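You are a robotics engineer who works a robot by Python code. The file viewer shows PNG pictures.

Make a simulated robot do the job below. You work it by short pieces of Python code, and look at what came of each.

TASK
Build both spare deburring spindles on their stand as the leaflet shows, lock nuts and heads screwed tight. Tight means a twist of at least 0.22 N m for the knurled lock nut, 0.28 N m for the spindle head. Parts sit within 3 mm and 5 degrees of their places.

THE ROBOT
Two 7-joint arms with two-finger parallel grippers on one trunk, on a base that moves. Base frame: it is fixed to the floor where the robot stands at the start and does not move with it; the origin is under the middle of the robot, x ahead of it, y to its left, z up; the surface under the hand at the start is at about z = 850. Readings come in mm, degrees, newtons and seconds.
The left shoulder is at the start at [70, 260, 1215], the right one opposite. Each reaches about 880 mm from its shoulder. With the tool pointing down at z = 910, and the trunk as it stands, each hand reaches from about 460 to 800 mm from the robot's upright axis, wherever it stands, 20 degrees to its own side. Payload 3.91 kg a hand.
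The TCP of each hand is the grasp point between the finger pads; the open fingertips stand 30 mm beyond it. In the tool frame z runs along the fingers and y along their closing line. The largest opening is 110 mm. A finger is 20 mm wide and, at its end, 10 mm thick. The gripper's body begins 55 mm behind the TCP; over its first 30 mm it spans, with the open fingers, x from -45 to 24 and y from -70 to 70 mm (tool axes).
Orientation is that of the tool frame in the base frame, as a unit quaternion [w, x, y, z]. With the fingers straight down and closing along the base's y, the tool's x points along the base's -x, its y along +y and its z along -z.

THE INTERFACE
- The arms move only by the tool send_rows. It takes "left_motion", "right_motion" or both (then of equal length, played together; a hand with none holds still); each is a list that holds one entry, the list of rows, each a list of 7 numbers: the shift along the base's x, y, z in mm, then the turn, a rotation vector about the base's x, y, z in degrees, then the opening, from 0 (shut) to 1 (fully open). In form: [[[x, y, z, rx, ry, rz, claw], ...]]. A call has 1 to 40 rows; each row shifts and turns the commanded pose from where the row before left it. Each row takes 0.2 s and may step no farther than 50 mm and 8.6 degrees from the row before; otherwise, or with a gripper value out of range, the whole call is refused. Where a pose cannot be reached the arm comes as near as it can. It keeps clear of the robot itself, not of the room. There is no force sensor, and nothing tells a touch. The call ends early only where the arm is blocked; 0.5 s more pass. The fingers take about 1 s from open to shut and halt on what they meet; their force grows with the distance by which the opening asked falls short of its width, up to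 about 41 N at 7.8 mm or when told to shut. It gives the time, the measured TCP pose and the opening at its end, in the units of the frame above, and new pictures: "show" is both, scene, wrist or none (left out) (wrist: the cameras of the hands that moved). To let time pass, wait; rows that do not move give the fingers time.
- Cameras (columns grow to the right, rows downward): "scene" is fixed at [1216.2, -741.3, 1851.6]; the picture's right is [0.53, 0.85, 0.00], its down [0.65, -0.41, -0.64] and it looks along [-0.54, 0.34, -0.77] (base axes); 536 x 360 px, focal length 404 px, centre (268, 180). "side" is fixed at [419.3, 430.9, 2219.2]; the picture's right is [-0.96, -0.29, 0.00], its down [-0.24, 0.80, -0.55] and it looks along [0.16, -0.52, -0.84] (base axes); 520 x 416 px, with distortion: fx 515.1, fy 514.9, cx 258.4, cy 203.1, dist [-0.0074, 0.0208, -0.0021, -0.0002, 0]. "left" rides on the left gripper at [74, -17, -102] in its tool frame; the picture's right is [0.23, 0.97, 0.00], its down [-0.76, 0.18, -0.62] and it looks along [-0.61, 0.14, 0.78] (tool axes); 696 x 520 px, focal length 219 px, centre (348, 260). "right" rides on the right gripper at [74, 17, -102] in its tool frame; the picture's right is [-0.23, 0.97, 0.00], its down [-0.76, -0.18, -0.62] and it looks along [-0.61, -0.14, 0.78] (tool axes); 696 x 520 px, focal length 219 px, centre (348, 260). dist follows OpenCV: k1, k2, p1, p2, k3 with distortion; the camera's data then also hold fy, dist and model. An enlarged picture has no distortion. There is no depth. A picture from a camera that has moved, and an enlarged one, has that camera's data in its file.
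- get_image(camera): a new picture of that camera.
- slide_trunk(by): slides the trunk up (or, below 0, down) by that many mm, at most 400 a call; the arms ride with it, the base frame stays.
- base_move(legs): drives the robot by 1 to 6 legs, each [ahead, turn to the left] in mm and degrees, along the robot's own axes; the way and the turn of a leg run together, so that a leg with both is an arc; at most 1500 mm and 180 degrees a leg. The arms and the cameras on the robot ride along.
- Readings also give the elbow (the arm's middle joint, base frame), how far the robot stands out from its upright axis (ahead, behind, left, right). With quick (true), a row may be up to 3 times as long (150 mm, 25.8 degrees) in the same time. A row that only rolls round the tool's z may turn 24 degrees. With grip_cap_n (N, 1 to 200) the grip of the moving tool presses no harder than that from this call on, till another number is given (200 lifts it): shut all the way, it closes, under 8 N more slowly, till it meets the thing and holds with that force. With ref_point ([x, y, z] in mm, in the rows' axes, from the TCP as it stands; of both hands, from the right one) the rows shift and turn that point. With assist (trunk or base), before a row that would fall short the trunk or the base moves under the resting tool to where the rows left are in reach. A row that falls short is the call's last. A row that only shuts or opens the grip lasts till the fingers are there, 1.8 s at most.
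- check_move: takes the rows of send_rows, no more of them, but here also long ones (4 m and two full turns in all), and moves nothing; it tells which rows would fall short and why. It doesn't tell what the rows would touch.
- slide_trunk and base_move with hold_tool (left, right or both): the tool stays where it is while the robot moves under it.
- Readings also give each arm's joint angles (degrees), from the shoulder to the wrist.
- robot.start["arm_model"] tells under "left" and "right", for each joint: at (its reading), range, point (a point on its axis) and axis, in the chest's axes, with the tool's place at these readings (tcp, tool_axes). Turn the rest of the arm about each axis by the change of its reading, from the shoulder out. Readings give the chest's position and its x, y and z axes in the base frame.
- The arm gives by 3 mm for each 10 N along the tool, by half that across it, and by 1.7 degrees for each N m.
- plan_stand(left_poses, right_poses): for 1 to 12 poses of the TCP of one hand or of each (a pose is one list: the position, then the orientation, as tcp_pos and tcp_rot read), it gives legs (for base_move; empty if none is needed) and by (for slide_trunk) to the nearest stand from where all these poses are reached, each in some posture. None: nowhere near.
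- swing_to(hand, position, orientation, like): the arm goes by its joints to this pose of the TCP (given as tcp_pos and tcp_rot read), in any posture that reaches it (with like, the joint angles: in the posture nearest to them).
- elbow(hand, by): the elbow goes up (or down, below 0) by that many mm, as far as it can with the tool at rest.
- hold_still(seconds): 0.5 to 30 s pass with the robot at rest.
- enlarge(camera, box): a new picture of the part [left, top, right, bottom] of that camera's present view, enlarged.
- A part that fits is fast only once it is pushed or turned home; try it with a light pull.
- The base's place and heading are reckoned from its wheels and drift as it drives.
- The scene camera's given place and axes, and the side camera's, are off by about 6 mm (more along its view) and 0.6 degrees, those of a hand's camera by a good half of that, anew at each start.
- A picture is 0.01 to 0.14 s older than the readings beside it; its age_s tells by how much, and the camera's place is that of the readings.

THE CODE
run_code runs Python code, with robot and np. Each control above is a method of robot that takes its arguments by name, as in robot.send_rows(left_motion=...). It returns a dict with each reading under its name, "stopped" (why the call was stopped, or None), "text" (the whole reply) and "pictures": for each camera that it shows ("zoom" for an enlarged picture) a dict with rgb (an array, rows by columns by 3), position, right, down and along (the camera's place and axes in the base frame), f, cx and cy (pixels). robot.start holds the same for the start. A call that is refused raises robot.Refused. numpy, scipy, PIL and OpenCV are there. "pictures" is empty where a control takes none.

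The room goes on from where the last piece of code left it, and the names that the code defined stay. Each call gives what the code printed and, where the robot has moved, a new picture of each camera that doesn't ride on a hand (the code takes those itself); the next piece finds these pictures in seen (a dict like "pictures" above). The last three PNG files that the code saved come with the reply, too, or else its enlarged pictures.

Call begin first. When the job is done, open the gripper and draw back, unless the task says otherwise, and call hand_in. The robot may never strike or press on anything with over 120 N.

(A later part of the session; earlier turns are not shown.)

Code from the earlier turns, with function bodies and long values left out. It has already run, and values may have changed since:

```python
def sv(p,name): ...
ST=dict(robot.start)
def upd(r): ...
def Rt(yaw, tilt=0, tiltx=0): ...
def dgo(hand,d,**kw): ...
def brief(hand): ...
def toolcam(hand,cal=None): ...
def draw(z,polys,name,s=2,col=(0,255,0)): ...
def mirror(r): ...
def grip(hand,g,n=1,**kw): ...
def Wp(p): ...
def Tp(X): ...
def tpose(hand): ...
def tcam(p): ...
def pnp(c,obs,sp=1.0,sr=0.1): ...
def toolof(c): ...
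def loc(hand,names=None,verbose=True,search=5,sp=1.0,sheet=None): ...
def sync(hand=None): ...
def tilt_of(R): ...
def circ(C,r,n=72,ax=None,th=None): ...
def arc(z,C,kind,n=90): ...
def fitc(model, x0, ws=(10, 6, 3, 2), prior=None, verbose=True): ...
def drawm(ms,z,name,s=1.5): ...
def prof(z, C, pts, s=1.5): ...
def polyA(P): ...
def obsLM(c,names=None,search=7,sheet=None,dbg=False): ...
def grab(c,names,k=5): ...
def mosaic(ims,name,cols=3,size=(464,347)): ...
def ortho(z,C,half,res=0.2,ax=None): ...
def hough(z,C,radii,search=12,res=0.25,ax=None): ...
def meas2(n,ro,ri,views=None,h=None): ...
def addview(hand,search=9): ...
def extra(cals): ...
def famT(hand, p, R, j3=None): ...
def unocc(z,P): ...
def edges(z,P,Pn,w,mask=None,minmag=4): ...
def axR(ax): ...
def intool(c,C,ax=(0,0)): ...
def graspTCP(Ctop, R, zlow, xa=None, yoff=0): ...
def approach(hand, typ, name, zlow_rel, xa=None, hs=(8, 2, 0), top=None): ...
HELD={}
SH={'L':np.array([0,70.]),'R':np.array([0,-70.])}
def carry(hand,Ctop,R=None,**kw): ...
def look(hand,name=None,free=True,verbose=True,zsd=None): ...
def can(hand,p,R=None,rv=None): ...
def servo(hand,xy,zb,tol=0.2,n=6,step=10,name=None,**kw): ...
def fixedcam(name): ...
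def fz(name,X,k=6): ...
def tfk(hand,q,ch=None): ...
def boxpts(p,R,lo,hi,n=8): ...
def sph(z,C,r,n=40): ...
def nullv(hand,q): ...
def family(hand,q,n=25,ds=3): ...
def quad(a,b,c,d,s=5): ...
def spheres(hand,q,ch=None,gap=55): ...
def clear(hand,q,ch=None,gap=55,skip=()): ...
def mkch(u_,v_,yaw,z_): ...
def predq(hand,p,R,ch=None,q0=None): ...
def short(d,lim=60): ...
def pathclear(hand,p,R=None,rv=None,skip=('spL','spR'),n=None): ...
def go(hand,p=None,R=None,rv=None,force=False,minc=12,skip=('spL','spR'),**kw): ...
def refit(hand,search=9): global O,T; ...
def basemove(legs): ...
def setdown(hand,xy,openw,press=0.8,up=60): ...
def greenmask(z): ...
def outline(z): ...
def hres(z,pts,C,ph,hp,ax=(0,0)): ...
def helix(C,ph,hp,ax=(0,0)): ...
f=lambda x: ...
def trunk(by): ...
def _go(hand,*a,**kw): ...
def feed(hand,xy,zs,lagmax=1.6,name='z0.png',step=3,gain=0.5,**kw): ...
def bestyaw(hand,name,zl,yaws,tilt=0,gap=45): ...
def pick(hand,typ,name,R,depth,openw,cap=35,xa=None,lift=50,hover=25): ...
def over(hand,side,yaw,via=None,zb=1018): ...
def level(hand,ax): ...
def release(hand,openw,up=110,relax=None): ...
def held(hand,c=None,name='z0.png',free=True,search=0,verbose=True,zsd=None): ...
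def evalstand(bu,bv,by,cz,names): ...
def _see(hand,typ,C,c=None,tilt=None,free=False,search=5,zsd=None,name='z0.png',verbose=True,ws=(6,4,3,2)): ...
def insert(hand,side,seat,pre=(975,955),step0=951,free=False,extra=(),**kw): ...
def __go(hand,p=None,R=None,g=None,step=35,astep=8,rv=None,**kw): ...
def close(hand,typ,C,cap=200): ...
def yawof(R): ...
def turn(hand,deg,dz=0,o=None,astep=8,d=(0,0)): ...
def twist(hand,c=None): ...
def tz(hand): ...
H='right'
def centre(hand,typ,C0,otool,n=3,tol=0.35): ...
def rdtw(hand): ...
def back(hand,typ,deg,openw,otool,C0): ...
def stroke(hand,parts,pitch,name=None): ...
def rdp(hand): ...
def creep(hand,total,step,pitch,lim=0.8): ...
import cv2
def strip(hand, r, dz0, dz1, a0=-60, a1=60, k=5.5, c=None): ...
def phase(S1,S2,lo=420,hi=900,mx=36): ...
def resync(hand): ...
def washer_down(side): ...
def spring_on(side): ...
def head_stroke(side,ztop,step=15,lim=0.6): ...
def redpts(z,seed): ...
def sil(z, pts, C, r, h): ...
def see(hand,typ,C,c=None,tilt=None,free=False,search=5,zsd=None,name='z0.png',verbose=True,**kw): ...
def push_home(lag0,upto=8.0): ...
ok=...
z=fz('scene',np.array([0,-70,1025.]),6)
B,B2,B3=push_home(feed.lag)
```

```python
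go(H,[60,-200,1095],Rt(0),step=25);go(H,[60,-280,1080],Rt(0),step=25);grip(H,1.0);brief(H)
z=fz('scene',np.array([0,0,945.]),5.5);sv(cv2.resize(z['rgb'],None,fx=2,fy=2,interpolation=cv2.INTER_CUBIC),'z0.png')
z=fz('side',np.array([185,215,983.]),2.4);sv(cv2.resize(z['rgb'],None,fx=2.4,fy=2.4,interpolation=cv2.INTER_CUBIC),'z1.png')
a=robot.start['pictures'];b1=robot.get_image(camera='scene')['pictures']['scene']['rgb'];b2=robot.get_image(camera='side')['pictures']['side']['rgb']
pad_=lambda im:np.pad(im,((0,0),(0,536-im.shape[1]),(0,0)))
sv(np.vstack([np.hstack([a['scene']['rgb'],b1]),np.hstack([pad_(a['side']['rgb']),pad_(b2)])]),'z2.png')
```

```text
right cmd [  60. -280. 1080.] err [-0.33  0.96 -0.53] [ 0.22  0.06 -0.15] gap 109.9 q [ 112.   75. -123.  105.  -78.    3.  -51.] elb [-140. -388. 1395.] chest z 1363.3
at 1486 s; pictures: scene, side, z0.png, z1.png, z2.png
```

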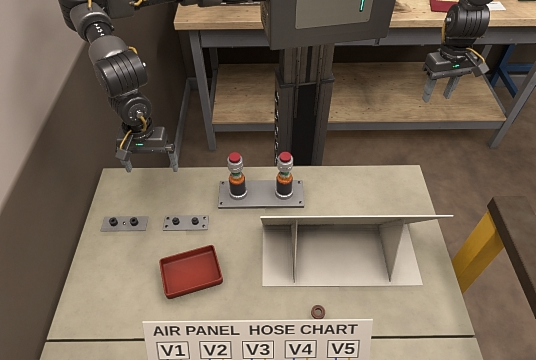

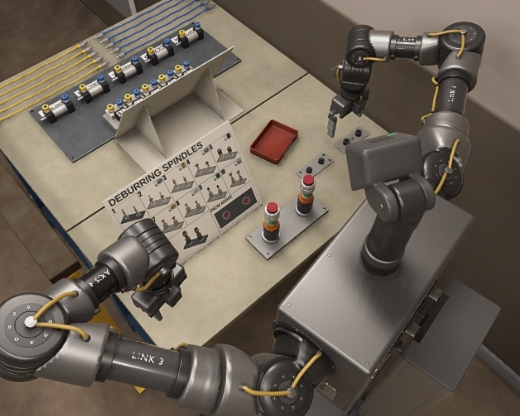

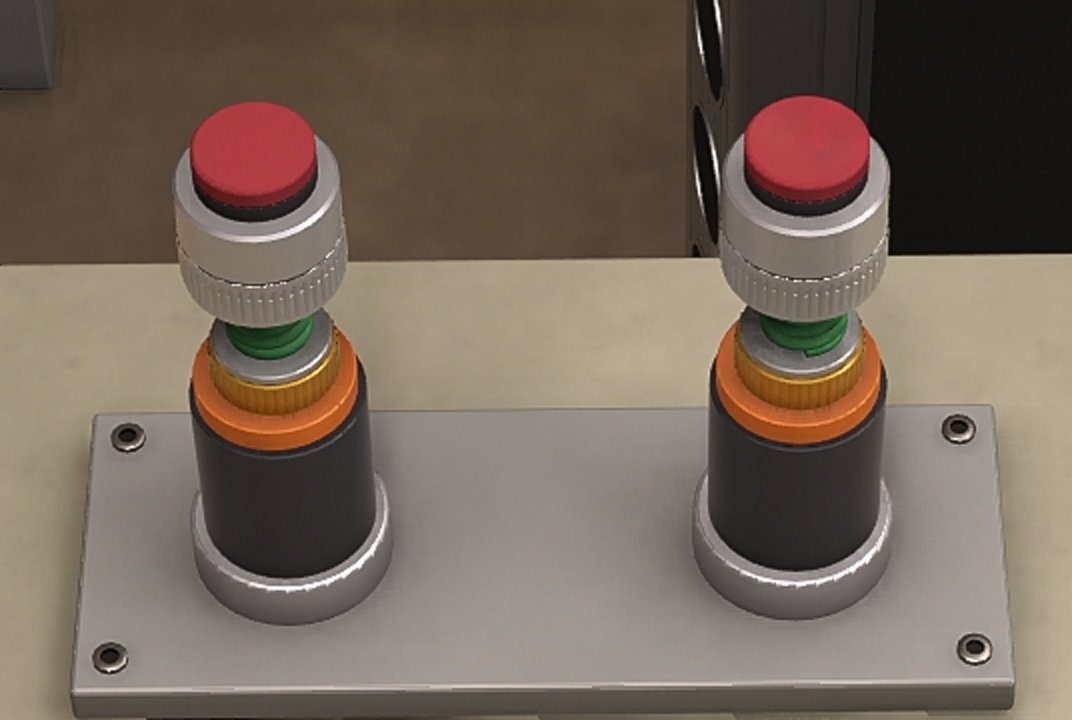

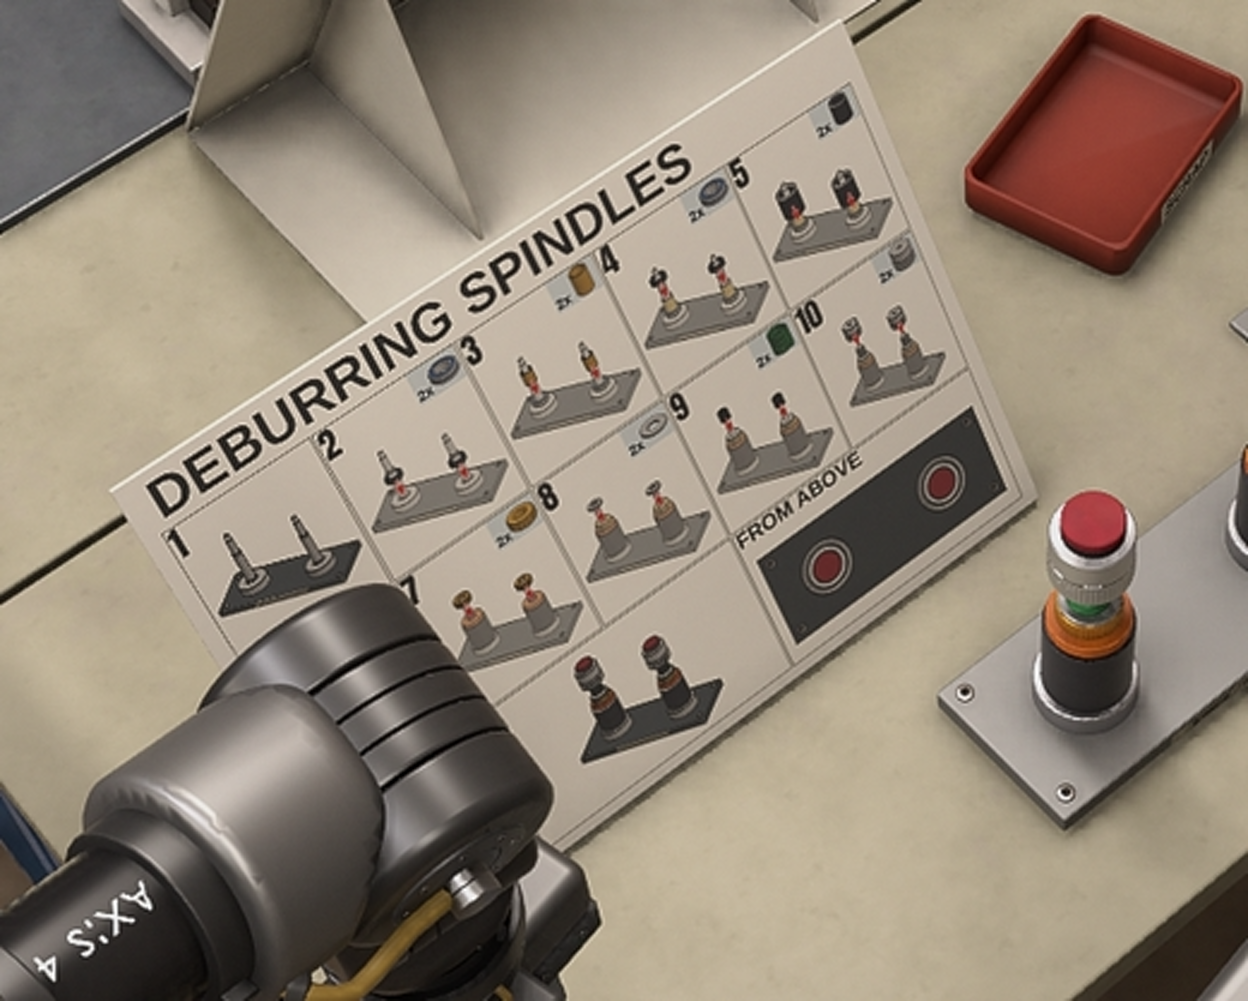

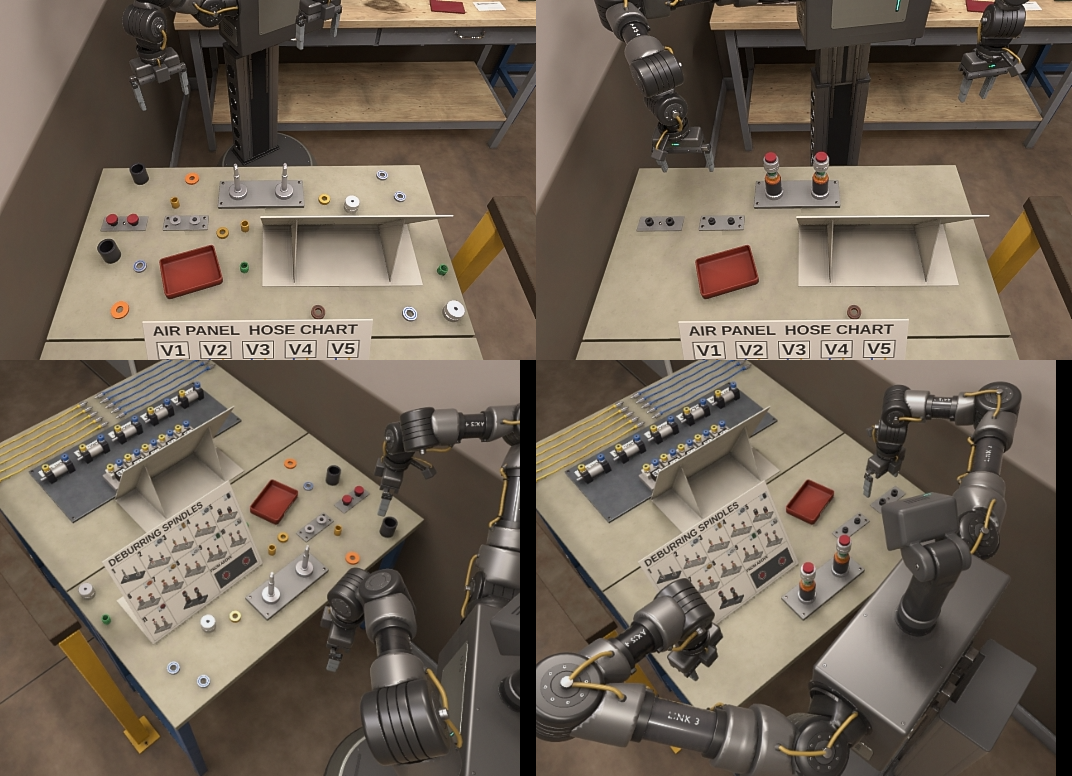

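```python
grip('left',1.0)
z0=fz('scene',np.array([0,0,945.]),5.5)
upd(robot.hold_still(seconds=4))
z=fz('scene',np.array([0,0,945.]),5.5);sv(cv2.resize(z['rgb'],None,fx=1.6,fy=1.6,interpolation=cv2.INTER_CUBIC),'z0.png')
print('mean picture change',np.abs(z['rgb'].astype(float)-z0['rgb']).mean().round(2),ST['left_finger_gap'],ST['right_finger_gap'],Tp(ST['left_tcp_pos']).round(0),Tp(ST['right_tcp_pos']).round(0))
```

```text
mean picture change 0.8 110.2 109.9 [ -91.  472. 1178.] [  60. -279. 1079.]
at 1491 s; pictures: scene, side, z0.png
```

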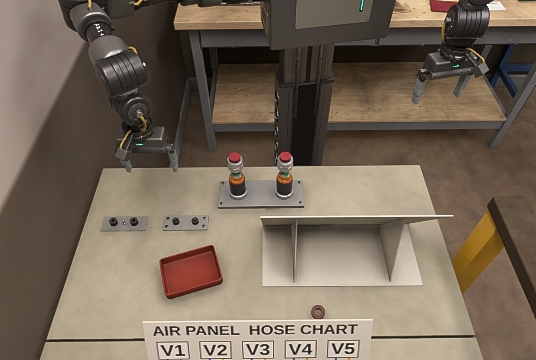

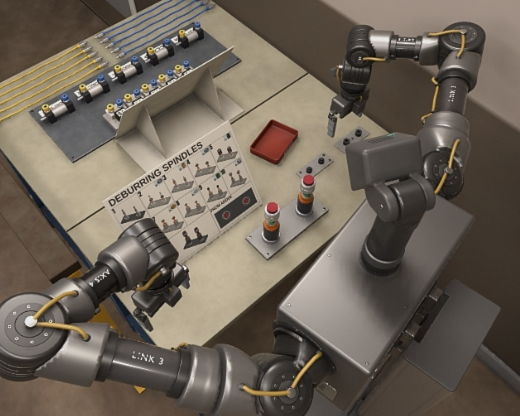

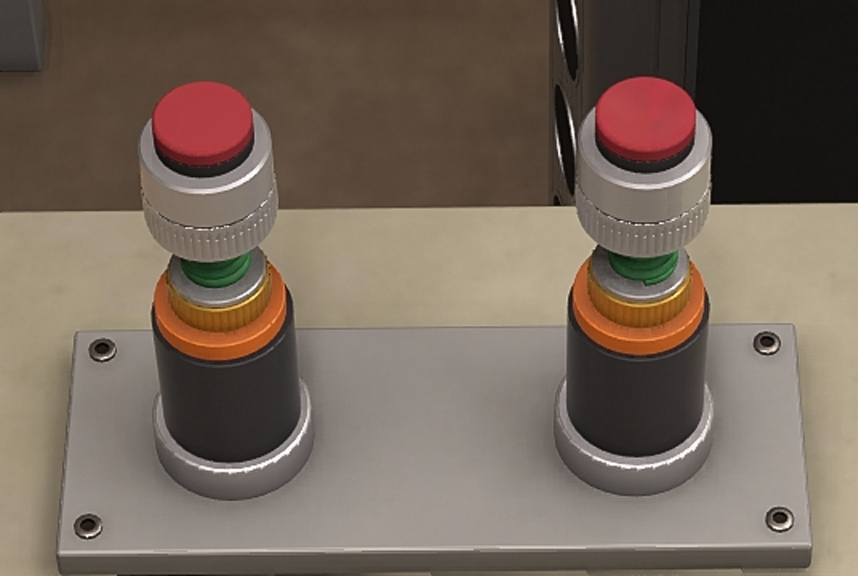

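Request:
hand_in()

```text
Handed in.
```

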